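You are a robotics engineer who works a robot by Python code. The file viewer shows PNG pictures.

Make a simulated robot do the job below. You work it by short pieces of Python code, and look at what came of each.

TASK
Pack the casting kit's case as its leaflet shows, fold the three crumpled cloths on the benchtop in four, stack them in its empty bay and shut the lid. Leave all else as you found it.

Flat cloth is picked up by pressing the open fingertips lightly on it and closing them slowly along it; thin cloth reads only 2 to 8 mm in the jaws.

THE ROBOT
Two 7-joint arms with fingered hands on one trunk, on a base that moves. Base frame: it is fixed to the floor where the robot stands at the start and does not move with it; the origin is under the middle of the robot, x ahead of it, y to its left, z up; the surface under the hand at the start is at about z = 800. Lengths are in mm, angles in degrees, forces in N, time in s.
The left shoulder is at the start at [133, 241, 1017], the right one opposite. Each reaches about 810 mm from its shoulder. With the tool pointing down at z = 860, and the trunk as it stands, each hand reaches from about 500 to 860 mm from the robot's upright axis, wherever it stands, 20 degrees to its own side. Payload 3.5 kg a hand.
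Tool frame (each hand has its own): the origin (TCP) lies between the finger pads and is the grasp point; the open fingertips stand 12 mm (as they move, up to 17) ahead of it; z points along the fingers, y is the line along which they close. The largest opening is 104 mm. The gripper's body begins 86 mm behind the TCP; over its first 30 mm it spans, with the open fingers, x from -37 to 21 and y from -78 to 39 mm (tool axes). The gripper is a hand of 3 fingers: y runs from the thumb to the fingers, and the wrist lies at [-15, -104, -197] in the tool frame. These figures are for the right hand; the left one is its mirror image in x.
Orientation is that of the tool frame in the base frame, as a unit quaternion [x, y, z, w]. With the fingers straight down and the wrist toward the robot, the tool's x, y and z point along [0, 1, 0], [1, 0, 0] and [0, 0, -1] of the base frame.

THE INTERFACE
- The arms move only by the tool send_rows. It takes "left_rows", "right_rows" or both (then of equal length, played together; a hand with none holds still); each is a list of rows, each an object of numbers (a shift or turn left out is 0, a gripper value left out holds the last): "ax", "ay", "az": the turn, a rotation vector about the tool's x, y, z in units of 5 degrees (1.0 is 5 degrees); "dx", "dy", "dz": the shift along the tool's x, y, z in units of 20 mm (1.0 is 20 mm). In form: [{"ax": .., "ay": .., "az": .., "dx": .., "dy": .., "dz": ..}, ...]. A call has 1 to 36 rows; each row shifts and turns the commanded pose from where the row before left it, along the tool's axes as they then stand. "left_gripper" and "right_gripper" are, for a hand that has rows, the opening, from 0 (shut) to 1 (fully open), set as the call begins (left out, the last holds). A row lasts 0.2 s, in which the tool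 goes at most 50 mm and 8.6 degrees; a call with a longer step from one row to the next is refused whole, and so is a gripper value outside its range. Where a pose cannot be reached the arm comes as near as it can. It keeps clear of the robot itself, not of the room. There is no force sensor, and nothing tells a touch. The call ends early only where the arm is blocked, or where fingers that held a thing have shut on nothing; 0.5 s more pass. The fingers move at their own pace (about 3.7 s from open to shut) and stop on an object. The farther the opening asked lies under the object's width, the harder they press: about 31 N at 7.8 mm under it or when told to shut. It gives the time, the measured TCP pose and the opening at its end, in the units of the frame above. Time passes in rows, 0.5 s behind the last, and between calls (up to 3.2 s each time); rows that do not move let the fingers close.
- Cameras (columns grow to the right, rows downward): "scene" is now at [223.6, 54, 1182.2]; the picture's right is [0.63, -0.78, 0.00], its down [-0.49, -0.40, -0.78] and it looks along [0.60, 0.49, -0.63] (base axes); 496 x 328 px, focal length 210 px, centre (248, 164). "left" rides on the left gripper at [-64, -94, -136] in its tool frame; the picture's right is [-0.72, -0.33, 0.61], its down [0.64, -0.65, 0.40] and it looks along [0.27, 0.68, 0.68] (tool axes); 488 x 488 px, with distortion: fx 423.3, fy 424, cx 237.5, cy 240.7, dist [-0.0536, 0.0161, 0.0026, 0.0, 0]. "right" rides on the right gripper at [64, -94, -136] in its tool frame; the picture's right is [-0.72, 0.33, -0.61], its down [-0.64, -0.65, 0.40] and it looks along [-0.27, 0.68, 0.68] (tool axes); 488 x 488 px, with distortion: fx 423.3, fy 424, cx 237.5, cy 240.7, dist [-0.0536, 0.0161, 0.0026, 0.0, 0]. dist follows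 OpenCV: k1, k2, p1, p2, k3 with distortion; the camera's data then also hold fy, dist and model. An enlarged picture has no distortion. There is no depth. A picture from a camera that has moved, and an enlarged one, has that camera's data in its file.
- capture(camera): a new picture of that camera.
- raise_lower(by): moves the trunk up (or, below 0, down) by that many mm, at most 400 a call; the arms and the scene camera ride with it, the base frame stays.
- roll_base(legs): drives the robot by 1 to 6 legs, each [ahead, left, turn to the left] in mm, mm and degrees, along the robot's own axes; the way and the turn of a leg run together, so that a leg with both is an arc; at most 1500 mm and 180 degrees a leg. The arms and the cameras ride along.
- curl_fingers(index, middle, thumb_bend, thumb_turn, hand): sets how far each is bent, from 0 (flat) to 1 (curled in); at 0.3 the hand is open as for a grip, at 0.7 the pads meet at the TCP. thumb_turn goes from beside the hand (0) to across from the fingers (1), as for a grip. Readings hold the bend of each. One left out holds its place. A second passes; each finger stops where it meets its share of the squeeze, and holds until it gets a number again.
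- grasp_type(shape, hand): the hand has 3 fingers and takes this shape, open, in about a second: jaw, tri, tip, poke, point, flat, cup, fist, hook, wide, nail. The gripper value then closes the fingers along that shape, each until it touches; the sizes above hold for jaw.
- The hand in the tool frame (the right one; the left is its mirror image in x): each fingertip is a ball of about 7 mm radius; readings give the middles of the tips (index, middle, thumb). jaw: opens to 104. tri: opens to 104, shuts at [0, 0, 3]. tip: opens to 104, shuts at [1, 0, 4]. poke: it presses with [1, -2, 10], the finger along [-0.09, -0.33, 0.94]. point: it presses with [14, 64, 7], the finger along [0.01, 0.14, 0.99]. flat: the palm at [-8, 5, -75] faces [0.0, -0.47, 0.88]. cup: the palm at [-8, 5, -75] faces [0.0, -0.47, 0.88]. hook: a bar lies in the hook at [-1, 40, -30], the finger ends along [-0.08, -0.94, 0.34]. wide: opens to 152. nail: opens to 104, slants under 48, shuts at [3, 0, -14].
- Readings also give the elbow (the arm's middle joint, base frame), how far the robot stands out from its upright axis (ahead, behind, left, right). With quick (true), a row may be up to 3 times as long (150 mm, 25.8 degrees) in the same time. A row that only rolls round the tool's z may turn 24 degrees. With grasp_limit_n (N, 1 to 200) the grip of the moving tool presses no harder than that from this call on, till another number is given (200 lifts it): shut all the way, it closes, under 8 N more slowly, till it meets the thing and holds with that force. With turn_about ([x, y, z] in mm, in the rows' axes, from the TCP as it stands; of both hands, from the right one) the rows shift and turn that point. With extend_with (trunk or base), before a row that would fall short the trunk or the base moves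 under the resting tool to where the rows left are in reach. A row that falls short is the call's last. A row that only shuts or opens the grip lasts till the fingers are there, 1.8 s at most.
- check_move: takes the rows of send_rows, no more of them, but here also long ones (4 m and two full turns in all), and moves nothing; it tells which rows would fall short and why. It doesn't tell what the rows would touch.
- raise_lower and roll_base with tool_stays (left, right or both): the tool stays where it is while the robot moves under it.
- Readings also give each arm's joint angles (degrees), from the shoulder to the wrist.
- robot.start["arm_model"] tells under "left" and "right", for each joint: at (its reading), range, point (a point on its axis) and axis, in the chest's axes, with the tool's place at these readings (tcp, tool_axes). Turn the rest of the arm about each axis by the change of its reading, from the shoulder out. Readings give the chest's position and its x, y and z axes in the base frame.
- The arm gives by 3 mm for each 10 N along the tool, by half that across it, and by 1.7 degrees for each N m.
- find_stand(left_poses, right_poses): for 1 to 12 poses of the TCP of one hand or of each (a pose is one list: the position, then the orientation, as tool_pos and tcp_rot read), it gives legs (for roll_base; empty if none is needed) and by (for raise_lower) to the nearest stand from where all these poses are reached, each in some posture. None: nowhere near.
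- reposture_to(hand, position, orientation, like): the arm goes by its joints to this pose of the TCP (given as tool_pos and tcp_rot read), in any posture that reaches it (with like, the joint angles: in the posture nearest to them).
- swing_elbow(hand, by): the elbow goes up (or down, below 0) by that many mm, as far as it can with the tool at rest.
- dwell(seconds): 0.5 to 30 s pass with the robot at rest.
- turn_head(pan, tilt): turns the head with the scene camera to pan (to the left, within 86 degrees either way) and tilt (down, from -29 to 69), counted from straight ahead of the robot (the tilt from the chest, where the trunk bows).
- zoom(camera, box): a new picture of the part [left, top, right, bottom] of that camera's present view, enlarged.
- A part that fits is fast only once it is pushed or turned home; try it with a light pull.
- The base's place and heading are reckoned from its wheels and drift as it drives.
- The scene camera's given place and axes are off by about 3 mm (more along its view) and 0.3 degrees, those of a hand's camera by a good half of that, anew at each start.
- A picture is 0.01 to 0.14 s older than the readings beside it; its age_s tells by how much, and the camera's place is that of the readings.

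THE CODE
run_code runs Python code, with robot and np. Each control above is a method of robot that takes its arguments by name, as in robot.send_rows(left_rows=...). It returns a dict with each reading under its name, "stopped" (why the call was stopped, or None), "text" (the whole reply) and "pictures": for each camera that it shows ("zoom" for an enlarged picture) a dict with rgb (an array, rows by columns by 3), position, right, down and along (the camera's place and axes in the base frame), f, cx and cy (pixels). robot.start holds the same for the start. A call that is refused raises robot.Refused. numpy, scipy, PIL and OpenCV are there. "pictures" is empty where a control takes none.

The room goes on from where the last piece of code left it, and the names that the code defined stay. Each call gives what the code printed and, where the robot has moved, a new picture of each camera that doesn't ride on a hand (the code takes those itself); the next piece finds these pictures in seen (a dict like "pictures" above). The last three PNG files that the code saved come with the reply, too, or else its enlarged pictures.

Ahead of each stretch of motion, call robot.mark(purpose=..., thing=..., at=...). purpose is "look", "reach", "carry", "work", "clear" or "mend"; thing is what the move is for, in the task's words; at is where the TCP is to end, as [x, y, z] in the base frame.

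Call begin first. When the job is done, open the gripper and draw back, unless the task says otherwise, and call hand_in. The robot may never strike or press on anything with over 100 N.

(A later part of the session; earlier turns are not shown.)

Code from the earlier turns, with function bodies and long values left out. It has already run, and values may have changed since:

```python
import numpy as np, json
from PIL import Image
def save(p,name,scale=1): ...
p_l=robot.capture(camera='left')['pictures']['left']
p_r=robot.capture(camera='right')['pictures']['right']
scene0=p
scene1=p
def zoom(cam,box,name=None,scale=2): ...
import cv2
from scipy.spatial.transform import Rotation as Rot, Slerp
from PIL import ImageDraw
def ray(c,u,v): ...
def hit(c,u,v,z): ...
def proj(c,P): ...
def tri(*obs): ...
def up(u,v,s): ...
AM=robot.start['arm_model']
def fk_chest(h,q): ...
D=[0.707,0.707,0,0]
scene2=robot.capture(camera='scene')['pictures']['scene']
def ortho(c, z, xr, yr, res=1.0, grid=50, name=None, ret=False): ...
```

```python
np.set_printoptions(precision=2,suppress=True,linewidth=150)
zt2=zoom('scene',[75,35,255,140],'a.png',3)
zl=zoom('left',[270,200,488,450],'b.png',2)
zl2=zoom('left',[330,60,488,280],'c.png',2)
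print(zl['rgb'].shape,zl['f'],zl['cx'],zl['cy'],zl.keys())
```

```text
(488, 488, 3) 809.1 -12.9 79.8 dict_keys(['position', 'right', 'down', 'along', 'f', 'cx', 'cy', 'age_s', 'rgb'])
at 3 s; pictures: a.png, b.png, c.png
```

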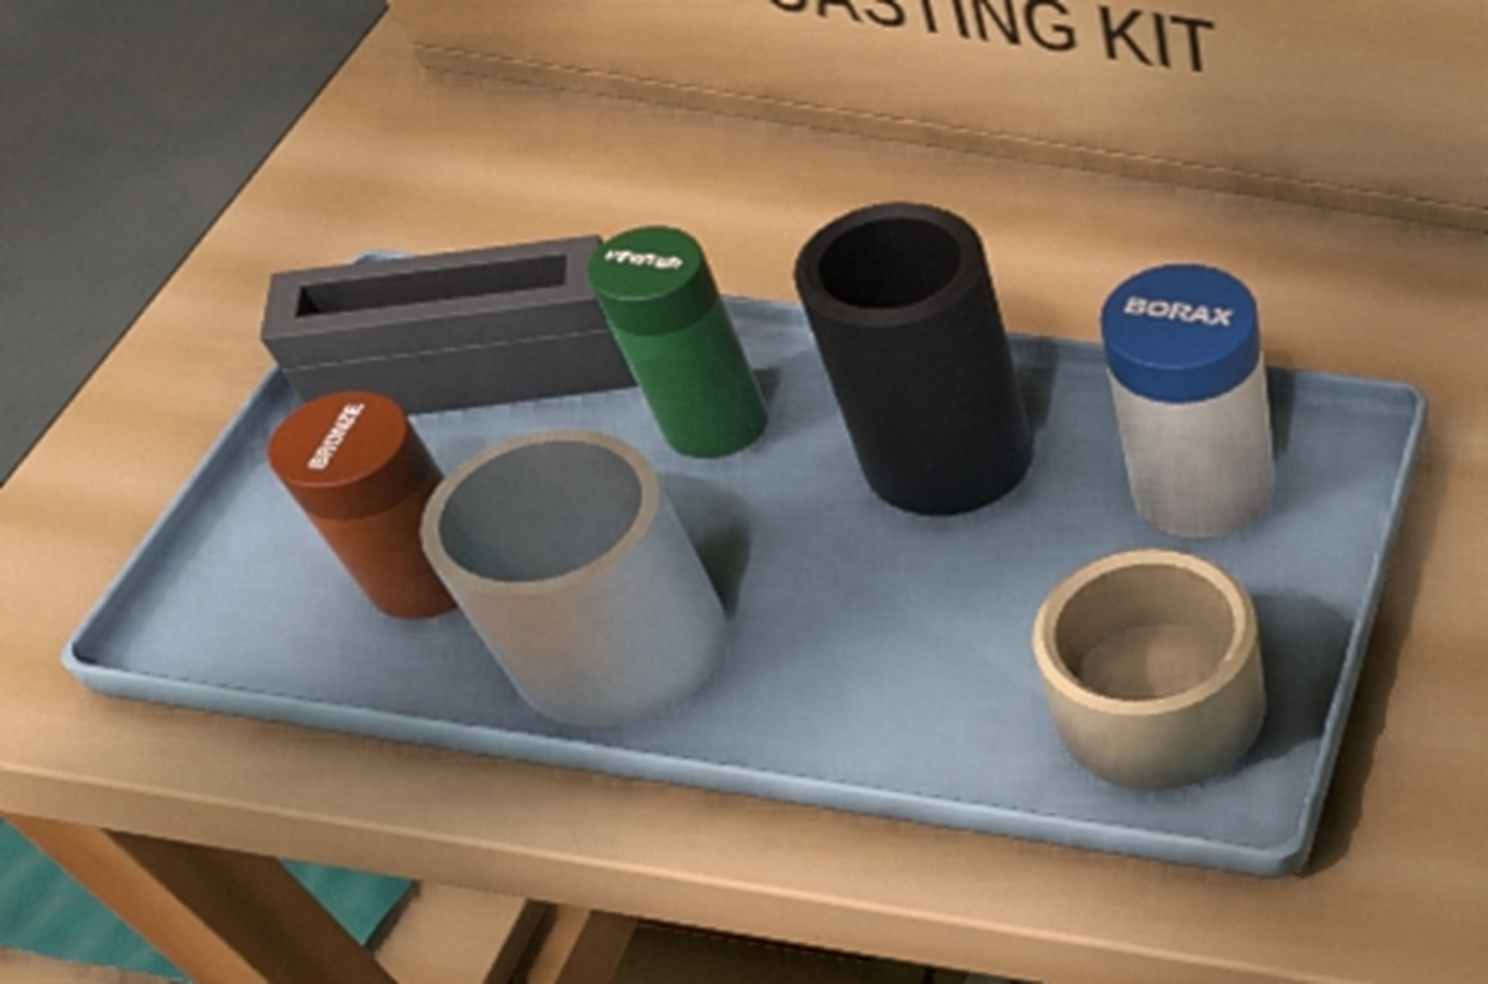

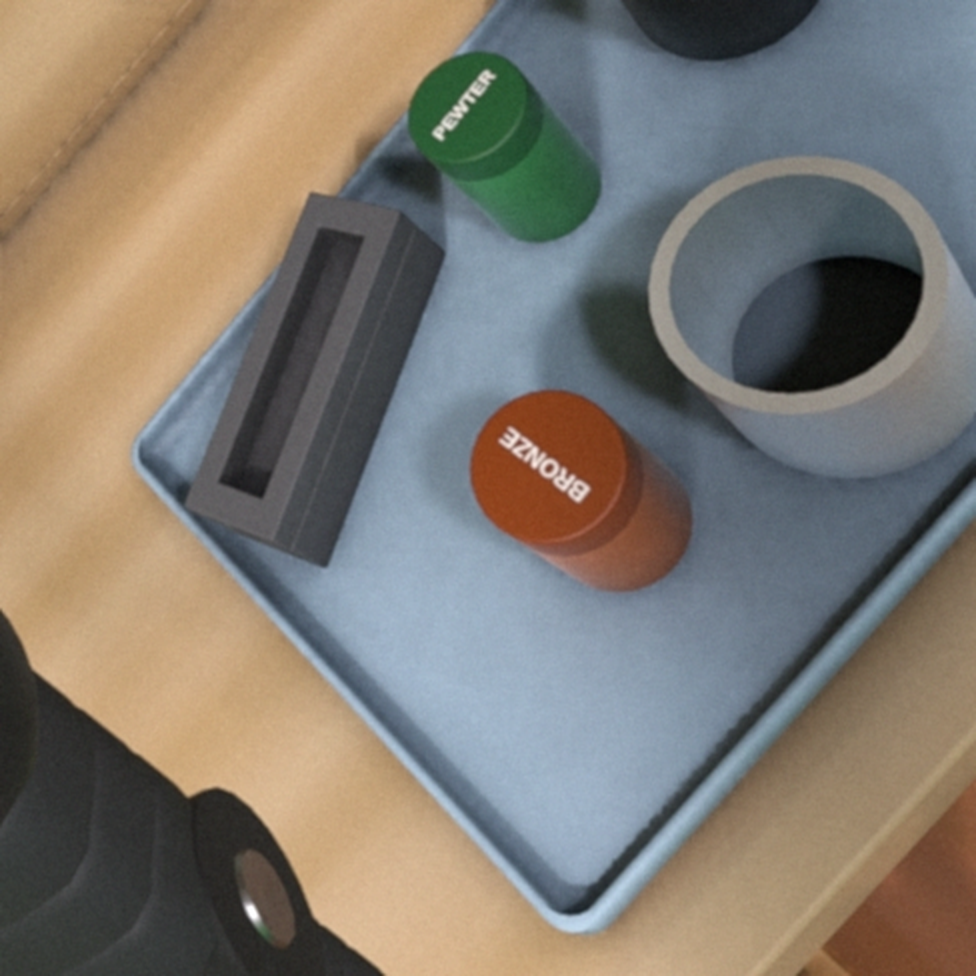

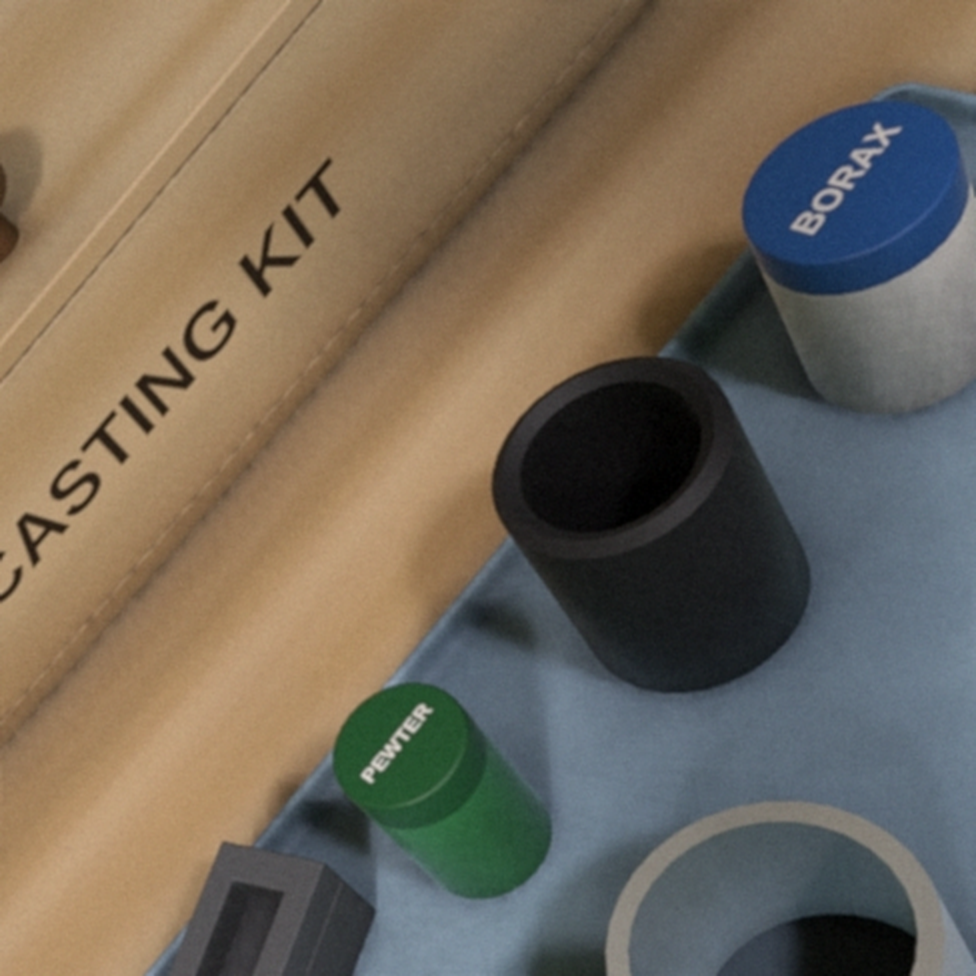

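```python
from scipy.optimize import least_squares
def fitcyl(top,bot,init,zb=None):
    # top/bot: list of (cam,scale,[(u,v)..])
    def res(x):
        out=[]
        for lst,z in((top,x[3]),(bot,x[4] if zb is None else zb)):
            for c,s,pts in lst:
                for u,v in pts:
                    P=hit(c,*up(u,v,s),z); out.append(np.hypot(P[0]-x[0],P[1]-x[1])-x[2])
        if zb is not None: out.append(x[4]-zb)
        return np.array(out)
    r=least_squares(res,init); return r.x,np.abs(r.fun).max()
data={
'red':([(zt2,3,[(268,452),(355,391),(408,432),(322,488),(300,408),(385,468)]),(zl,2,[(471,465),(548,390),(627,468),(548,543),(494,412),(604,522)])],[(zt2,3,[(415,617),(385,608),(450,610)]),(zl,2,[(692,520),(622,590),(672,570)])],[419,421,17,850,803]),
'green':([(zt2,3,[(588,268),(655,226),(704,262),(640,302)]),(zl,2,[(409,113),(477,52),(528,100),(460,161)]),(zl2,2,[(334,756),(410,683),(469,735),(393,807)])],[(zt2,3,[(710,457),(765,420),(680,448)]),(zl,2,[(600,188),(540,241),(582,224)]),(zl2,2,[(551,832),(487,897)])],[500,386,15,856,803]),
'black':([(zt2,3,[(796,272),(900,203),(983,255),(878,325)]),(zl2,2,[(493,488),(645,357),(730,425),(580,556)])],[(zt2,3,[(940,514),(1030,455),(885,500)]),(zl2,2,[(810,580),(680,691),(770,655)])],[516,317,22,868,803]),
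'borax':([(zt2,3,[(1102,320),(1185,264),(1258,315),(1178,370)]),(zl2,2,[(743,210),(885,101),(962,160),(825,266)])],[(zt2,3,[(1205,536),(1272,490),(1150,520)]),(zl2,2,[(885,413),(950,394),(835,402)])],[534,245,20,862,803]),
'flask':([(zt2,3,[(421,527),(565,430),(660,495),(518,595)]),(zl,2,[(649,295),(808,156),(950,280),(790,413)])],[(zt2,3,[(600,724),(726,635),(690,695),(545,710)]),(zl,2,[(850,477),(920,462),(790,465)])],[420,358,29,850,803]),
'dish':([(zt2,3,[(1034,640),(1152,548),(1259,625),(1145,713)])],[(zt2,3,[(1155,787),(1264,712),(1225,765),(1090,768)])],[440,215,25,835,803])}
for n,(t,b,i) in data.items():
    print(n,fitcyl(t,b,i,zb=803 if n=='dish' else None))
for n,a,b in [('m1',(273,273),(186,505)),('m2',(262,339),(274,540)),('m3',(598,236),(311,193)),('mi1',(297,286),(218,482)),('mi2',(566,254),(318,228)),('mi3',(294,316),(264,497)),('trayc',(66,660),(585,925))]:
    print(n,tri((zt2,*up(*a,3)),(zl,*up(*b,2))))
for a in [(160,352),(1487,548),(1305,34),(880,0),(362,88)]: print(hit(scene2,*up(*a,3),800))
```

```text
red (array([417.97, 420.34,  16.93, 851.95, 809.34]), np.float64(2.1269714937015927))
green (array([498.09, 385.2 ,  14.86, 858.1 , 809.44]), np.float64(2.4492118754708443))
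black (array([514.1 , 317.19,  23.45, 868.92, 809.61]), np.float64(1.5126331294277016))
borax (array([534.62, 247.43,  19.96, 861.62, 808.48]), np.float64(2.184662276165515))
flask (array([419.76, 359.35,  28.02, 851.87, 807.28]), np.float64(2.137385186853205))
dish (array([466.22, 222.11,  27.39, 829.98, 803.  ]), np.float64(0.4493039384830162))
m1 (array([473.04, 503.33, 835.66]), [0.8, 0.8])
m2 (array([450.88, 487.35, 835.25]), [0.9, 0.9])
m3 (array([523.94, 431.08, 835.92]), [0.8, 0.8])
mi1 (array([471.58, 492.5 , 836.47]), [0.3, 0.3])
mi2 (array([514.22, 434.93, 835.41]), [0.9, 0.9])
mi3 (array([460.67, 483.66, 836.93]), [0.8, 0.8])
trayc (array([350.09, 475.23, 815.48]), [1.2, 1.2])
[310.62 534.04 800.  ]
[ 540.04 -315.2   800.  ]
[1111.81 -188.98  800.  ]
[990.89 229.12 800.  ]
[626.64 623.98 800.  ]
at 3 s; pictures: none, as the robot has not moved
```

```python
TH=np.radians(15.1); U=np.array([np.cos(TH),np.sin(TH),0]); V=np.array([-np.sin(TH),np.cos(TH),0]); Z=np.array([0,0,1.])
def B(u,v,z): return u*U+v*V+z*Z
def uvz(P): P=np.asarray(P,float); return np.stack([P@U,P@V,P@Z],-1)
def hitplane(c,u,v,n,d0):
    o,d=ray(c,u,v); return o+d*(d0-o@n)/(d@n)
for a in [(1305,34),(880,0)]: print('wall',uvz(hit(scene2,*up(*a,3),802)))
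for n,a in [('shelf back L',(472,315)),('shelf back',(790,262)),('shelf back R',(1290,190)),('bracket bot',(780,292)),('leafshelf back R',(826,560))]:
    print(n,uvz(hitplane(scene1,*up(*a,3),U,1030)))
zs=uvz(hitplane(scene1,*up(790,262,3),U,1030))[2]
for n,a in [('shelf front L',(285,292)),('front',(760,160)),('front R',(1215,35))]: print(n,uvz(hit(scene1,*up(*a,3),zs)))
zs=uvz(hitplane(scene1,*up(826,560,3),U,1030))[2]
for n,a in [('leaf front R',(768,580)),('front',(600,549))]: print(n,uvz(hit(scene1,*up(*a,3),zs)))
for n,a in [('matBL',(297,231)),('matB',(630,293)),('matF',(0,412)),('white',(130,370)),('green',(300,310)),('blue',(450,320))]:
    print(n,uvz(hit(scene0,*up(*a,3),802)))
print(uvz(hit(scene1,*up(150,685,3),802)))
```

```text
wall [1019.59 -469.57  802.  ]
wall [1011.81  -36.89  802.  ]
shelf back L [1030.   1285.25 1421.63]
shelf back [1030.    495.39 1432.94]
shelf back R [1030.    -47.9  1430.52]
bracket bot [1030.    511.75 1393.29]
leafshelf back R [1030.    429.5  1007.88]
shelf front L [ 715.88 1365.06 1432.94]
front [ 690.92  321.05 1432.94]
front R [ 685.34   17.34 1432.94]
leaf front R [ 892.62  441.15 1007.88]
front [ 889.98  752.98 1007.88]
matBL [1041.57 1315.51  802.  ]
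matB [1037.48  551.96  802.  ]
matF [ 445.46 1016.24  802.  ]
white [565.76 990.79 802.  ]
green [781.27 964.49 802.  ]
blue [844.97 734.65 802.  ]
[ 458.47 1298.32  802.  ]
at 3 s; pictures: none, as the robot has not moved
```

```python
import warnings; warnings.filterwarnings('ignore')
K={}
for h,s in(('left',1),('right',-1)):
    P,R,pts,axs=fk_chest(h,[0]*7); K[h]=dict(s=s,S=pts[1],E=pts[3],W=pts[5],R0=R,wt=R.T@(pts[5]-P),rng=np.array(AM[h]['range']))
print(K['left']['wt'])
def ik_all(h,P,R,chest,n=72):
    cp,cR=chest; k=K[h]; s=k['s']; P=cR.T@(np.asarray(P)-cp); R=cR.T@R
    W=P+R@k['wt']; d=W-k['S']; L=np.linalg.norm(d)
    q4s=np.radians(np.arange(0,150,.25)); a=k['E']-k['S']; b=k['W']-k['E']
    ws=a+Rot.from_rotvec(np.outer(q4s,[0,-1,0])).apply(b); Ls=np.linalg.norm(ws,axis=1); i0=Ls.argmax()
    if L>Ls[i0] or L<Ls[-1]: return np.zeros((0,7)),L
    q4=np.interp(-L,-Ls[i0:],q4s[i0:]); R4=Rot.from_rotvec([0,-q4,0]); w=a+R4.apply(b)
    R0=Rot.align_vectors([d],[w])[0]
    Rs=Rot.from_rotvec(np.outer(np.arange(n)*2*np.pi/n,d/L))*R0
    e=Rs.as_euler('YXZ',degrees=True); f=((Rs*R4).inv()*Rot.from_matrix(R@k['R0'].T)).as_euler('ZYZ',degrees=True)
    out=[]; wrap=lambda x:(x+180)%360-180
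    for e_ in(e,np.stack([e[:,0]+180,180-e[:,1],e[:,2]+180],1)):
        for f_ in(f,np.stack([f[:,0]+180,-f[:,1],f[:,2]+180],1)):
            q=wrap(np.stack([-e_[:,0],s*e_[:,1],s*e_[:,2],np.full(n,np.degrees(q4)),s*f_[:,0],-f_[:,1],s*f_[:,2]],1)); out.append(q)
    return np.concatenate(out),L
def margin(h,q): r=K[h]['rng']; return np.minimum(q-r[:,0],r[:,1]-q).min(-1)
def chest_of(r): return np.array(r['chest position']),np.array(r['chest axes']).T
def best(h,P,R,chest,near=None,br=None):
    q,L=ik_all(h,P,R,chest)
    if br is not None and len(q): q=q[np.sign(q[:,5])==br]
    if not len(q): return None,-99,L
    m=margin(h,q)
    i=m.argmax() if near is None else (np.abs(q-near).sum(1)+1e3*(m<3)).argmin()
    return q[i].round(),round(m[i]),round(L)
def tool(yaw,pitch=0,roll=0):
    # yaw: direction of tool y, degrees left of the bench normal; pitch: fingers lean into the bench; roll: fingers lean to the left
    a=TH+np.radians(yaw); y=np.array([np.cos(a),np.sin(a),0]); z=-Z; R=np.stack([np.cross(y,z),y,z],1)
    return Rot.from_rotvec(U*np.radians(roll)).as_matrix()@Rot.from_rotvec(-V*np.radians(pitch)).as_matrix()@R
st=robot.start; ch=chest_of(st)
for h in('left','right'): print(best(h,st[h+'_tool_pos'],Rot.from_quat(st[h+'_tcp_rot']).as_matrix(),ch,near=np.array(st[h+'_joint angles'])))
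def chest_at(u,v,dz,hd=0,x=114,tilt=18.5):
    Rz=Rot.from_euler('z',TH+np.radians(hd)).as_matrix()
    return B(u,v,0)+Rz@np.array([x,0,1023+dz]),Rz@Rot.from_euler('y',tilt,degrees=True).as_matrix()
for dz in(0,100,200,300):
    c=chest_at(165,200,dz); print('dz',dz)
    for n,P,R in [('flask',B(499,238,840),tool(0)),('flask-45',B(499,238,840),tool(-45)),('flask-90',B(499,238,840),tool(-90)),('back',B(890,320,850),tool(0)),('back-45',B(890,320,850),tool(-45)),('back-90',B(890,320,850),tool(-90)),('back-90p15',B(890,320,850),tool(-90,15)),('knob',B(740,192,920),tool(-90,30))]:
        print('  ',n,best('left',P,R,c,br=-1),best('left',P,R,c,br=1))
```

```text
[  15.17 -104.44 -197.22]
(array([ -55.,   81.,  132.,  121.,  104., -106.,   25.]), 9, 337)
(array([153.,  -3., -80.,  79., -85., 101., -97.]), 14, 485)
dz 0
   flask (array([ 113.,    6.,  -86.,  149.,   72., -117.,  138.]), -5, 212) (array([ 113.,    6.,  -86.,  149., -108.,  117.,  -42.]), -5, 212)
   flask-45 (None, -99, np.float64(182.6179194313667)) (None, -99, np.float64(182.6179194313667))
   flask-90 (array([  58.,   14.,  -35.,  143.,   73., -111.,    4.]), 1, 238) (array([  71.,   28.,  -48.,  143., -101.,   92., -171.]), 1, 238)
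   back (array([115.,  23., -96.,  73.,  67., -66.,  57.]), 46, 500) (array([ 115.,   23.,  -96.,   73., -113.,   66., -123.]), 46, 500)
   back-45 (array([113.,  25., -92.,  60., 100., -56., -12.]), 48, 531) (array([  84.,    2.,  -12.,   60., -146.,   92.,  152.]), 18, 531)
   back-90 (None, -99, np.float64(608.1894982883204)) (None, -99, np.float64(608.1894982883204))
   back-90p15 (array([111.,  20., -88.,  46., 119., -66., -75.]), 43, 557) (array([111.,  20., -88.,  46., -61.,  66., 105.]), 43, 557)
   knob (array([ 96.,  23., -59., 107.,  69., -75., -23.]), 37, 393) (array([  81.,   10.,  -39.,  107., -124.,   93.,  148.]), 22, 393)
dz 100
   flask (array([ -9., -19., -54., 146., -55., -96.,   9.]), -2, 225) (array([  -9.,  -19.,  -54.,  146.,  125.,   96., -171.]), -2, 225)
   flask-45 (None, -99, np.float64(198.08075354277437)) (None, -99, np.float64(198.08075354277437))
   flask-90 (array([  31.,   11.,  -32.,  141.,   50., -110.,  -23.]), 3, 250) (array([  31.,   11.,  -32.,  141., -130.,  110.,  157.]), 3, 250)
   back (array([102.,  22., -92.,  72.,  54., -62.,  60.]), 45, 504) (array([ 108.,   22., -103.,   72., -120.,   57., -116.]), 44, 504)
   back-45 (array([102.,  24., -92.,  58.,  96., -47., -14.]), 47, 535) (array([  74.,    5.,  -17.,   58., -143.,   80.,  150.]), 21, 535)
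   back-90 (None, -99, np.float64(611.3764358027148)) (None, -99, np.float64(611.3764358027148))
   back-90p15 (array([ 95.,  18., -73.,  43., 104., -64., -79.]), 41, 561) (array([ 95.,  18., -73.,  43., -76.,  64., 101.]), 41, 561)
   knob (array([ 73.,  18., -50., 109.,  52., -77., -33.]), 35, 385) (array([  67.,   13.,  -42.,  109., -133.,   84.,  142.]), 30, 385)
dz 200
   flask (array([-19., -14., -41., 135., -46., -73.,  18.]), 9, 277) (array([ -19.,  -14.,  -41.,  135.,  134.,   73., -162.]), 9, 277)
   flask-45 (array([-11., -10., -26., 140.,  -2., -83., -32.]), 4, 255) (array([  75.,   35., -109.,  140., -171.,   74., -110.]), -7, 255)
   flask-90 (array([  12.,    6.,  -26.,  130.,   36., -100.,  -50.]), 14, 298) (array([  12.,    6.,  -26.,  130., -144.,  100.,  130.]), 14, 298)
   back (array([ 88.,  18., -88.,  62.,  43., -54.,  59.]), 41, 527) (array([  99.,   17., -109.,   62., -126.,   46., -112.]), 38, 527)
   back-45 (array([ 92.,  18., -93.,  46.,  99., -38., -25.]), 41, 557) (array([  71.,    6.,  -27.,   46., -135.,   62.,  145.]), 27, 557)
   back-90 (None, -99, np.float64(630.609091816367)) (None, -99, np.float64(630.609091816367))
   back-90p15 (array([  83.,   -2.,    1.,   18.,   37.,  -71., -103.]), 16, 582) (array([  83.,   -2.,    1.,   18., -143.,   71.,   77.]), 16, 582)
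   knob (array([ 61.,  19., -53., 104.,  44., -66., -39.]), 40, 402) (array([  64.,   21.,  -57.,  104., -135.,   63.,  144.]), 28, 402)
dz 300
   flask (array([ -5.,   6., -46., 118., -39., -70.,  46.]), 26, 350) (array([  -8.,    3.,  -43.,  118.,  140.,   67., -137.]), 24, 350)
   flask-45 (array([ -9.,   3., -27., 122.,   4., -62., -24.]), 22, 333) (array([ -18.,  -25.,   -9.,  122., -175.,   64.,  121.]), -11, 333)
   flask-90 (array([  8.,  10., -27., 113.,  36., -81., -60.]), 31, 367) (array([  24.,   28.,  -51.,  113., -135.,   64.,  140.]), 29, 367)
   back (array([ 79.,   8., -89.,  38.,  40., -38.,  55.]), 31, 567) (array([  82.,    7.,  -99.,   38., -133.,   36., -121.]), 30, 567)
   back-45 (None, -99, np.float64(594.6736237178783)) (None, -99, np.float64(594.6736237178783))
   back-90 (None, -99, np.float64(664.4956787730794)) (None, -99, np.float64(664.4956787730794))
   back-90p15 (None, -99, np.float64(618.9576385266521)) (None, -99, np.float64(618.9576385266521))
   knob (array([ 77.,  25., -89.,  93.,  42., -35., -19.]), 48, 442) (array([  62.,   23.,  -69.,   93., -138.,   45.,  143.]), 26, 442)
at 3 s; pictures: none, as the robot has not moved
```

```python
def brief(r):
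    ks=['stopped','clock','left_tool_pos','left_tcp_rot','left_opening','left_joint angles','right_tool_pos','right_tcp_rot','right_opening','right_joint angles','robot x, y, heading','chest position','trunk travel left (down, up)','stands out']
    print({k:r.get(k) for k in ks})
robot.mark(purpose='reach',thing="casting kit's case",at=[359,438,1051])
r=robot.raise_lower(by=200,tool_stays='both'); S=r; print(r['text'])
```

```text
clock: 6.7
left_tool_pos: [359.6, 438.4, 1050.2]
left_tcp_rot: [0.708, 0.706, 0.0, 0.0]
left_opening: 103.7
left_shape: jaw
left_bend: [0.3, 0.3, 0.3, 0.97]
left_fingertips: [[-5.7, 58.4, 3.5], [10.5, 59.7, 3.6], [-0.2, -58.1, 2.1]]
left_joint angles: [-66.2, 70.7, 82.5, 131.9, 76.9, -66.4, 24.8]
left_elbow: [-8.0, 535.0, 1197.0]
right_tool_pos: [464.9, 86.8, 1113.1]
right_tcp_rot: [0.707, 0.707, -0.001, -0.001]
right_opening: 103.7
right_shape: jaw
right_bend: [0.3, 0.3, 0.3, 0.97]
right_fingertips: [[5.0, 57.9, 3.0], [-10.9, 59.6, 3.5], [0.4, -59.2, 1.8]]
right_joint angles: [124.4, -1.9, -101.6, 92.8, -99.7, 79.3, -83.5]
right_elbow: [329.0, -203.0, 1357.0]
trunk travel left (down, up): [-317.0, 437.0]
robot x, y, heading: [1.9, -0.5, -0.2]
stands out: [540.0, 240.0, 600.0, 300.0]
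chest position: [40.9, -0.0, 1224.0]
chest axes: [[0.9935, 0.0, -0.1134], [0.0, 1.0, 0.0], [0.1134, 0.0, 0.9935]]
head pan, tilt: [25.1, 62.1]
at 7 s; pictures: scene
```

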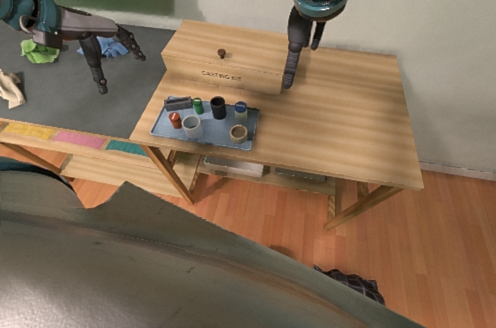

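```python
def legto(u,v,hd=15.1):
    x,y,h=S['robot x, y, heading']; T=B(u,v,0)[:2]-np.array([x,y]); a=np.radians(h); dth=np.radians(hd-h)
    d=np.array([[np.cos(a),np.sin(a)],[-np.sin(a),np.cos(a)]])@T
    if abs(dth)>1e-3:
        M=np.array([[np.sin(dth),-(1-np.cos(dth))],[1-np.cos(dth),np.sin(dth)]])/dth; d=np.linalg.solve(M,d)
    return [float(d[0]),float(d[1]),float(np.degrees(dth))]
leg=legto(205,130); print(leg)
robot.mark(purpose='reach',thing="casting kit's case",at=B(670,217,1113).round().tolist())
r=robot.roll_base(legs=[leg]); S=r; brief(r)
r=robot.turn_head(pan=12,tilt=45); S=r
print(uvz([*r['robot x, y, heading'][:2],0]))
sc=robot.capture(camera='scene')['pictures']['scene']; save(sc,'a.png',3); print(uvz(sc['position']),uvz(sc['along']))
```

```text
[184.59852721961036, 157.3420487659612, 15.299999999999999]
{'stopped': None, 'clock': 8.3, 'left_tool_pos': [399.4, 696.0, 1049.4], 'left_tcp_rot': [0.609, 0.793, -0.002, 0.001], 'left_opening': 103.7, 'left_joint angles': [-66.2, 70.6, 82.6, 131.8, 77.1, -66.4, 24.7], 'right_tool_pos': [593.1, 384.0, 1113.1], 'right_tcp_rot': [0.608, 0.794, -0.002, 0.0], 'right_opening': 103.7, 'right_joint angles': [124.5, -1.9, -101.6, 92.7, -99.6, 79.4, -83.6], 'robot x, y, heading': [167.7, 176.9, 15.1], 'chest position': [206.4, 189.9, 1224.0], 'trunk travel left (down, up)': [-318.0, 436.0], 'stands out': [540.0, 240.0, 600.0, 290.0]}
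[207.99 127.11   0.  ]
[ 348.35  144.44 1381.2 ] [ 0.69  0.15 -0.71]
at 10 s; pictures: scene, a.png
```

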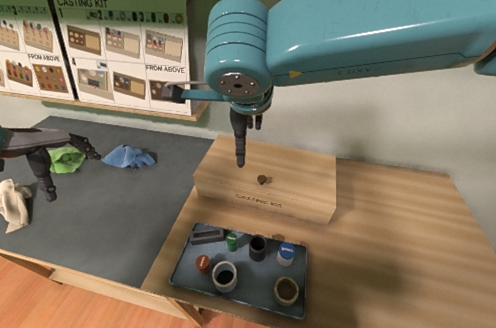

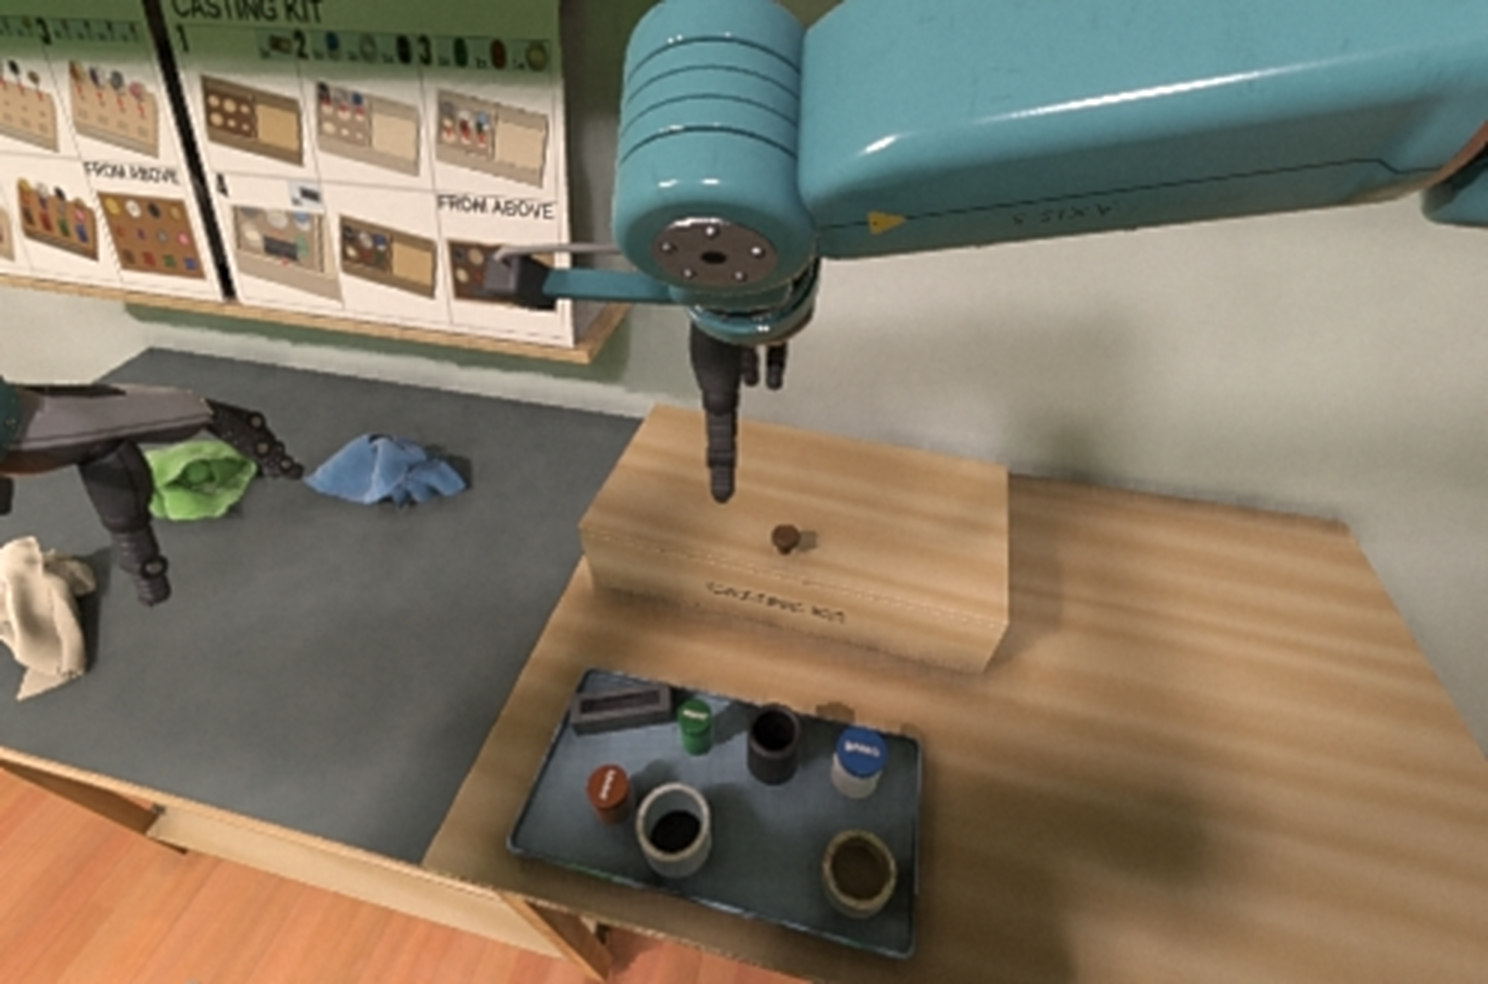

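```python
RB=np.stack([U,V,Z],1)   # bench -> base
def tob(c):
    c=dict(c)
    for k in('position','right','down','along'): c[k]=RB.T@np.array(c[k],float)
    return c
def cap(cam,name=None,scale=None):
    c=tob(robot.capture(camera=cam)['pictures'][cam])
    if name: save(c,name,scale or (3 if cam=='scene' else 2))
    return c
def zm(cam,box,name=None,scale=None):
    c=tob(robot.zoom(camera=cam,box=[float(b) for b in box])['pictures']['zoom'])
    if name: save(c,name,scale or (3 if cam=='scene' else 2))
    return c
sc=tob(sc)
zc=zm('scene',[185,125,345,230],'a.png')
cr=cap('right','b.png'); cl=cap('left')
zk=zm('scene',[235,160,290,200],'c.png')
```

```text
at 10 s; pictures: a.png, b.png, c.png
```

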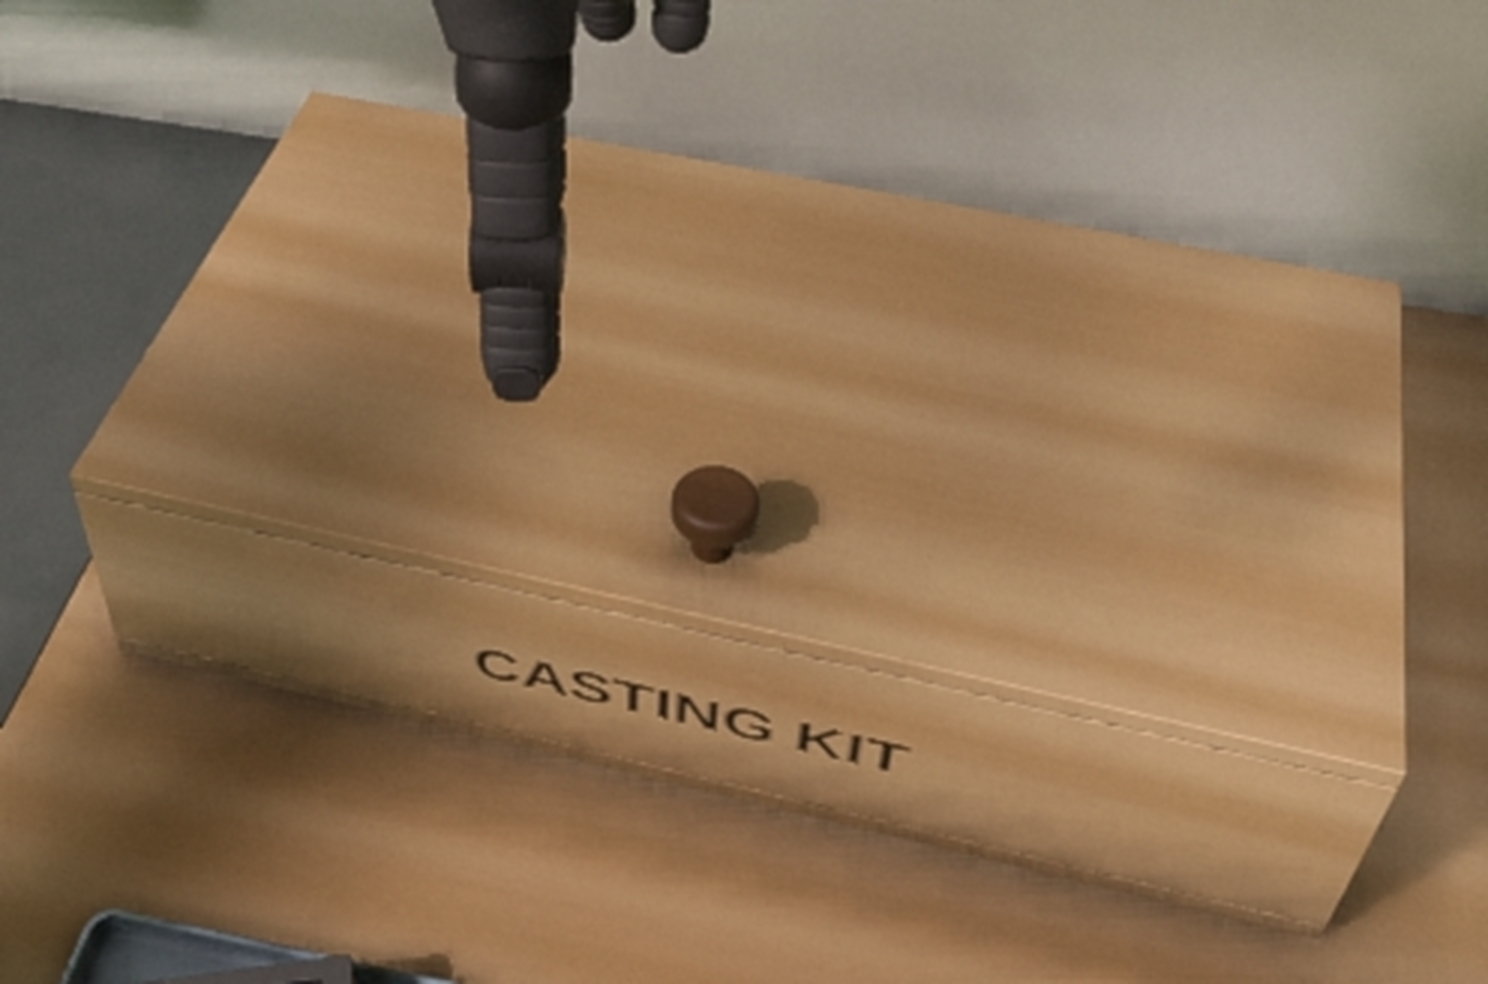

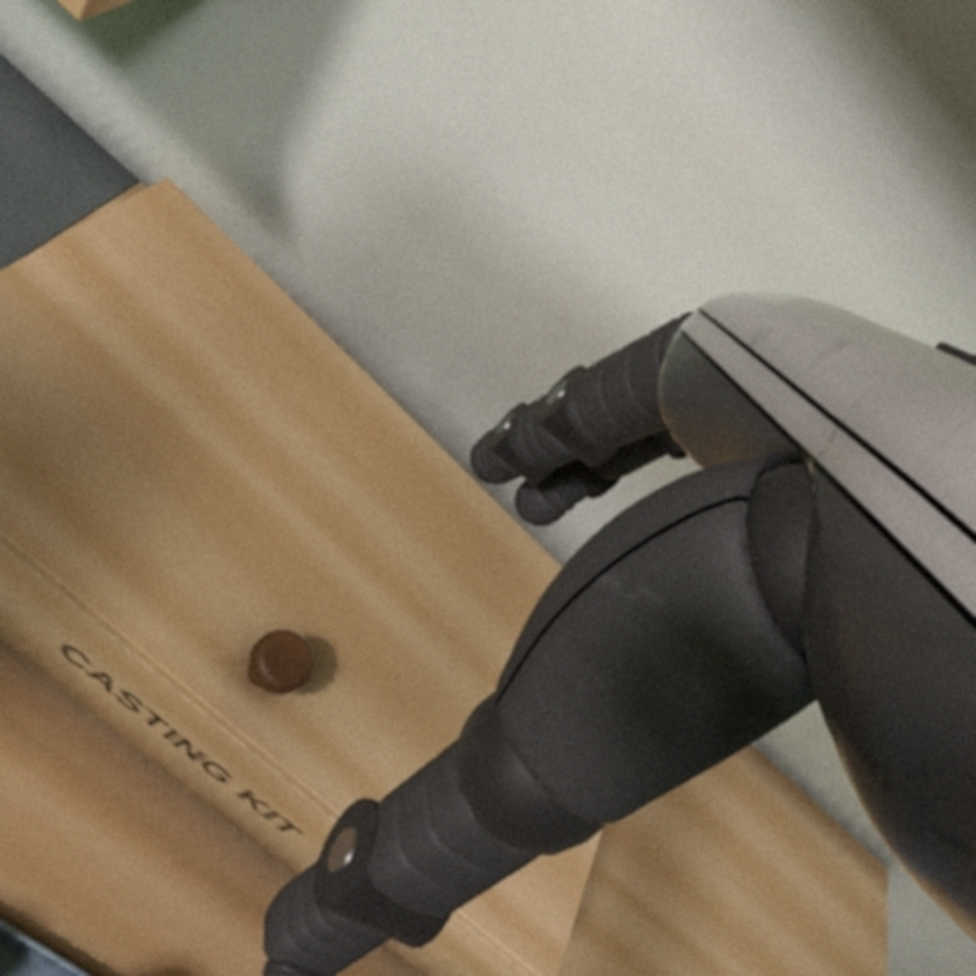

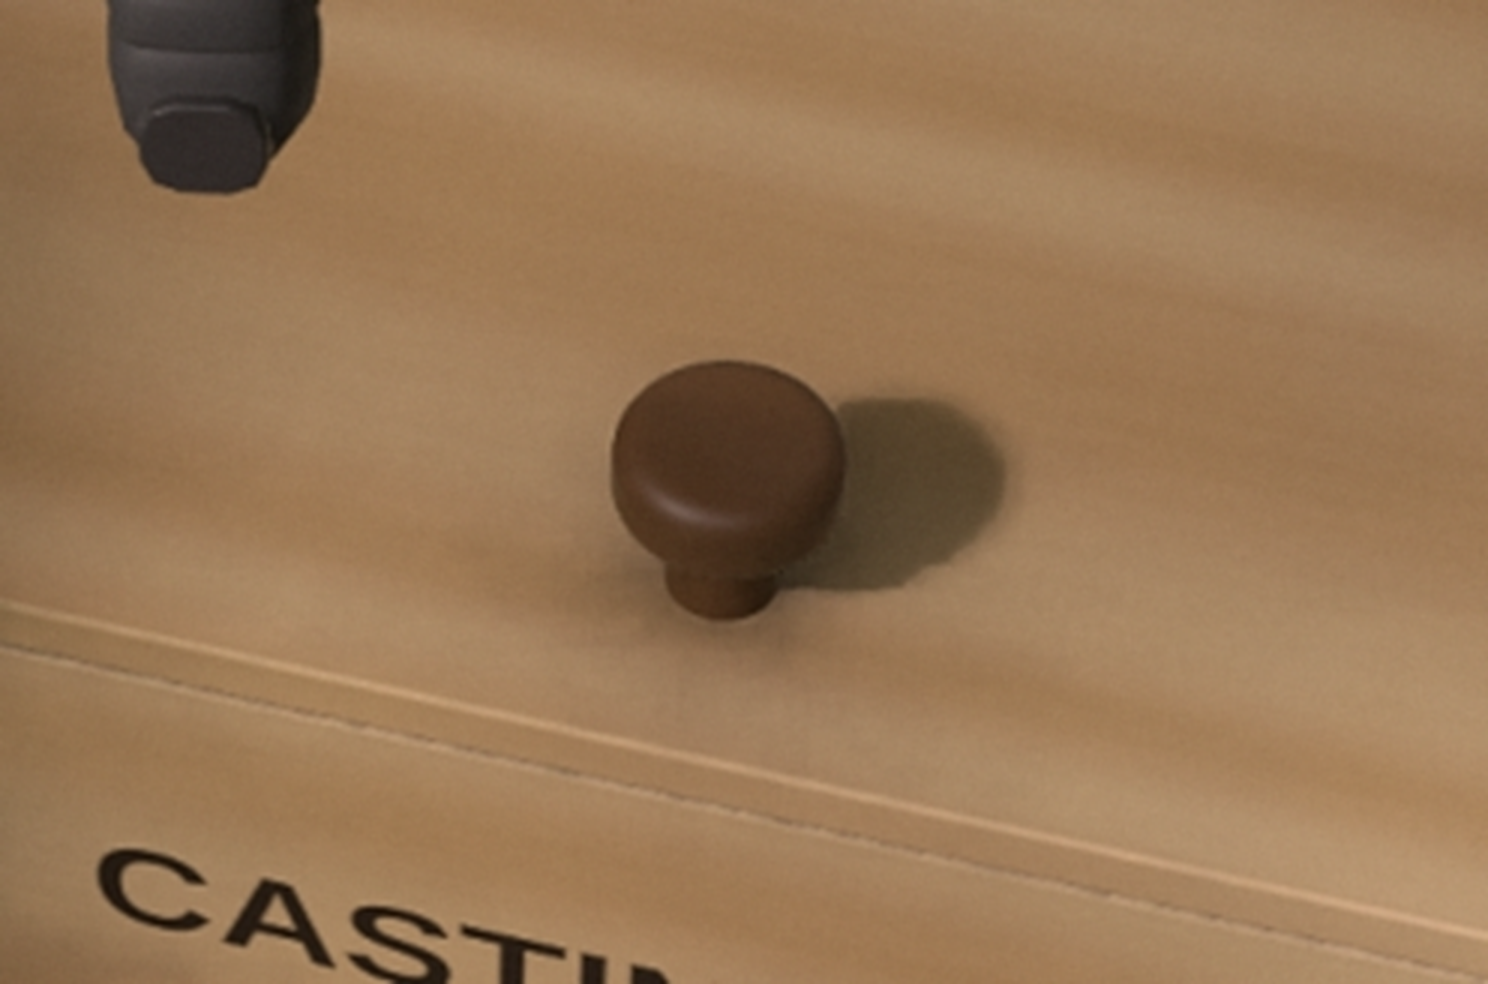

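```python
print('knob top',tri((zk,*up(729,440,3)),(cr,*up(283,659,2))))
print('BL',tri((zc,*up(311,92,3)),(cr,*up(167,179,2))))
print('C',tri((zc,*up(476,664,3)),(cr,*up(62,648,2))))
print('T',tri((zc,*up(888,771,3)),(cr,*up(277,829,2))))
for z in(898,902):
  print(z,[hit(zc,*up(*a,3),z) for a in[(311,92),(1400,286),(1406,772),(71,474)]], 'stem',hit(zk,*up(722,578,3),z))
print('FRbot',hit(zc,*up(1322,934,3),800),hit(zc,*up(1322,934,3),804),'FLbot',hit(zc,*up(124,656,3),800))
print('lid under',hitplane(zc,*up(1400,789,3),np.array([1,0,0]),hit(zc,*up(1406,772,3),900)[0]))
print('knob w',np.linalg.norm(hit(zk,*up(611,460,3),922)-hit(zk,*up(846,460,3),922)),np.linalg.norm(hit(zk,*up(666,578,3),902)-hit(zk,*up(778,578,3),902)))
print('wall',[hit(sc,*up(*a,3),800) for a in[(150,347),(640,418),(1010,474),(1345,522)]])
print('front',[hit(sc,*up(*a,3),800) for a in[(0,748),(421,865),(820,980)]])
# thumb tip check
rr=S; Rr=RB.T@Rot.from_quat(rr['right_tcp_rot']).as_matrix(); Pr=uvz(rr['right_tool_pos'])
for t in rr['right_fingertips']: print((proj(zc,Pr+Rr@np.array(t))+.5)*3,(proj(cr,Pr+Rr@np.array(t))+.5)*2)
```

```text
knob top (array([749.48, 190.25, 919.94]), [1.9, 1.9])
BL (array([927.02, 378.77, 916.52]), [1.2, 1.2])
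C (array([725.09, 263.21, 846.19]), [0.5, 0.5])
T (array([719.39, 124.29, 832.35]), [2.4, 2.4])
898 [array([951.55, 387.63, 898.  ]), array([923.06, -36.02, 898.  ]), array([707.86, -21.37, 898.  ]), array([735.83, 401.71, 898.  ])] stem [748.66 188.51 898.  ]
902 [array([946.56, 385.62, 902.  ]), array([918.31, -34.53, 902.  ]), array([704.89, -19.99, 902.  ]), array([732.62, 399.58, 902.  ])] stem [745.34 188.15 902.  ]
FRbot [710.79 -23.22 800.  ] [708.3  -22.07 804.  ] FLbot [734.6  400.02 800.  ]
lid under [706.38 -21.45 891.4 ]
knob w 27.563054547859746 13.422771689149045
wall [array([1047.29, 1323.13,  800.  ]), array([1036.6,  449.7,  800. ]), array([1025.29,  -74.97,  800.  ]), array([1021.77, -475.73,  800.  ])]
front [array([444.93, 871.45, 800.  ]), array([439.25, 435.24, 800.  ]), array([432.56, 105.97, 800.  ])]
[612.95  16.95] [507.07 456.77]
[679.97  22.74] [551.45 493.38]
[516.86 354.52] [310.41 936.61]
at 10 s; pictures: none, as the robot has not moved
```

```python
ex,ey,ez=np.eye(3)
def tool(yaw,pitch=0,roll=0,ref=0):
    # bench frame. yaw: direction of tool y; pitch: fingers lean into the bench (towards ref); roll: fingers lean left
    a=np.radians(yaw+ref); y=np.array([np.cos(a),np.sin(a),0]); z=-ez; R=np.stack([np.cross(y,z),y,z],1)
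    b=np.radians(ref); f=np.array([np.cos(b),np.sin(b),0]); l=np.cross(ez,f)
    return Rot.from_rotvec(f*np.radians(roll)).as_matrix()@Rot.from_rotvec(-l*np.radians(pitch)).as_matrix()@R
def pose(h,r=None):
    r=r or S; return RB.T@np.array(r[h+'_tool_pos']),RB.T@Rot.from_quat(r[h+'_tcp_rot']).as_matrix()
def chestb(r=None):
    r=r or S; return RB.T@np.array(r['chest position']),RB.T@np.array(r['chest axes']).T
CMD={}
def sync(hs=('left','right')):
    for h in hs: CMD[h]=pose(h)
sync()
def ang(Ra,Rb): return np.degrees(Rot.from_matrix(Ra.T@Rb).magnitude())
def seg(a,b,n):
    rv=Rot.from_matrix(a[1].T@b[1]).as_rotvec()
    return [(a[0]+(np.asarray(b[0],float)-a[0])*t,a[1]@Rot.from_rotvec(rv*t).as_matrix()) for t in np.arange(1,n+1)/n]
def path(h,wps,start=None):
    # wps: (P,R,mm per row[,rows]) ; R None keeps
    cur=start or CMD[h]; out=[]
    for w in wps:
        P=cur[0] if w[0] is None else np.asarray(w[0],float); R=cur[1] if w[1] is None else w[1]; sp=w[2] if len(w)>2 else 40
        n=max(1,int(np.ceil(np.linalg.norm(P-cur[0])/sp-1e-6)),int(np.ceil(ang(cur[1],R)/8.3)))
        if len(w)>3: n=max(n,w[3])
        out+=seg(cur,(P,R),n); cur=out[-1]
    return out
def rows_of(start,ps):
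    rows=[];cur=start
    for P,R in ps:
        d=cur[1].T@(P-cur[0])/20; a=np.degrees(Rot.from_matrix(cur[1].T@R).as_rotvec())/5
        rows.append(dict(dx=float(d[0]),dy=float(d[1]),dz=float(d[2]),ax=float(a[0]),ay=float(a[1]),az=float(a[2]))); cur=(P,R)
    return rows
def status(hs=('left','right')):
    for h in hs:
        P,R=pose(h); print(h,'at',P.round(1),'err',(P-CMD[h][0]).round(1),round(ang(R,CMD[h][1]),1),'open',S[h+'_opening'],'q',np.round(S[h+'_joint angles']).astype(int).tolist())
def run(left=None,right=None,gl=None,gr=None,check=False,quiet=False,**kw):
    global S
    ps={h:list(p) for h,p in(('left',left),('right',right)) if p}
    for h,g in(('left',gl),('right',gr)):
        if g is not None and h not in ps: ps[h]=[CMD[h]]
    n=max(len(p) for p in ps.values())
    for h in ps: ps[h]+=[ps[h][-1]]*(n-len(ps[h]))
    if check:
        k=int(np.ceil(n/36)); idx=sorted(set(list(range(k-1,n,k))+[n-1]))
        t=robot.check_move(**{h+'_rows':rows_of(CMD[h],[ps[h][i] for i in idx]) for h in ps})['text']; print(n,'rows:','\n'.join(l for l in t.split('\n') if 'fingertips at' not in l)); return
    for i in range(0,n,36):
        a={h+'_rows':rows_of(CMD[h],ps[h][i:i+36]) for h in ps}
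        if i==0:
            for h,g in(('left',gl),('right',gr)):
                if g is not None: a[h+'_gripper']=float(np.clip(g/104,0,1))
        S=robot.send_rows(**a,**kw)
        for h in ps: CMD[h]=ps[h][i:i+36][-1]
        if S['stopped']:
            print('STOPPED',S['stopped']); status(ps); sync(list(ps)); return False
    if not quiet: status(ps)
    return True
def mark(purpose,thing,P): robot.mark(purpose=purpose,thing=thing,at=[float(round(x)) for x in RB@np.asarray(P,float)])
def bq(h,P,R,br=None,near=None): return best(h,np.asarray(P,float),R,chestb(),br=br,near=near)
CY=-3.8; CO=np.array([720.3,190.2,0]); cu=np.array([np.cos(np.radians(CY)),np.sin(np.radians(CY)),0]); cv=np.cross(ez,cu)
def C(a,b,z): return CO+a*cu+b*cv+z*ez
def lidpt(th,r,b,n=0):
    t=np.radians(th); return C(215-r*np.cos(t)+n*np.sin(t),b,892+r*np.sin(t)+n*np.cos(t))
knobR=lambda th: tool(-90,28-th,ref=CY)
knobP=lambda th: lidpt(th,188+2,0,25)
print(knobP(0))
for th in(0,35): print(bq('left',knobP(th),knobR(th),-1))
for th,p in((35,50),(70,30),(100,16),(105,16)): print(bq('right',lidpt(th,200,-150,4),tool(0,p,ref=CY),1),bq('right',lidpt(th,200,-150,4),tool(0,p,ref=CY),-1))
preK=knobP(0)-knobR(0)[:,2]*70
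pl=path('left',[(preK,knobR(0),35)]); pr=path('right',[(lidpt(35,280,-150,4),tool(0,50,ref=CY),35)])
run(pl,pr,check=True)
run(pl+path('left',[(knobP(0),None)]+[(knobP(t),knobR(t)) for t in(15,35)],pl[-1]),check=True)
run(right=pr+path('right',[(lidpt(th,200,-150,4),tool(0,p,ref=CY)) for th,p in((35,50),(50,40),(70,30),(85,22),(100,16),(105,16))],pr[-1]),check=True)
```

```text
[745.25 188.54 917.  ]
(array([ 50.,  26., -47.,  96.,  61., -64., -57.]), 48, 430)
(array([ 89.,   2., -58.,  25.,  96., -91., -70.]), 23, 579)
(array([  27.,   15.,  -46.,  116.,  136.,   65., -122.]), 28, 356) (array([ 54.,  29., -77., 116., -33., -85.,  83.]), 28, 356)
(array([ 120.,   19., -126.,   97., -146.,   62.,  -69.]), 18, 428) (array([ 103.,   26., -102.,   97.,   25.,  -71.,   93.]), 44, 428)
(array([  99.,    8.,  -89.,   45., -129.,   55., -127.]), 31, 558) (array([ 99.,   8., -89.,  45.,  51., -55.,  53.]), 31, 558)
(array([  98.,    2.,  -88.,   32., -126.,   50., -134.]), 25, 574) (array([ 98.,   2., -88.,  32.,  54., -50.,  46.]), 25, 574)
12 rows: every row is in reach
19 rows: every row is in reach
18 rows: right hand would fall short: row 9 (row 9: joint 3, 5 at its end (1 is at the shoulder); short by 18.0 mm and 0.0 degrees; another posture of the arm reaches the last pose; with extend_with the robot looks for a place from which the rows are in reach)
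at 10 s; pictures: scene
```

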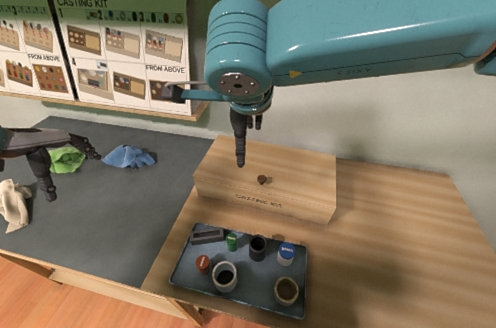

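```python
def repost(h,P,R,like=None):
    global S
    kw=dict(hand=h,position=(RB@np.asarray(P,float)).tolist(),orientation=Rot.from_matrix(RB@R).as_quat().tolist())
    if like is not None: kw['like']=[float(x) for x in like]
    S=robot.reposture_to(**kw); print(S['stopped']); CMD[h]=(np.asarray(P,float),R); status([h]); sync([h])
knobR=lambda th: tool(-90,34-th*0.85,ref=CY)
preF=(lidpt(33,275,-150,4),tool(0,50,ref=CY)); q=bq('right',*preF,-1); print(q)
mark('reach',"case's lid",preF[0])
repost('right',*preF,like=q[0])
preK=knobP(0)-knobR(0)[:,2]*60
pl=path('left',[(preK,knobR(0),35)])
run(pl+path('left',[(knobP(0),None)]+[(knobP(t),knobR(t)) for t in(15,33)],pl[-1]),check=True)
mark('reach',"lid's knob",knobP(0))
run(pl,gl=55)
cl=cap('left','a.png'); sc=cap('scene','b.png')
```

```text
(array([  59.,   29.,  -84.,  131.,  -33., -101.,   80.]), 13, 292)
None
right at [ 696.7   41.3 1045.3] err [-0.2 -0.1  0.2] 0.2 open 103.7 q [55, 29, -80, 132, -34, -99, 76]
18 rows: every row is in reach
left at [712.6 190.8 966.8] err [ 0.8 -0.   0.1] 0.3 open 54.5 q [-64, 147, 49, 112, 44, -14, 12]
at 17 s; pictures: scene, a.png, b.png
```

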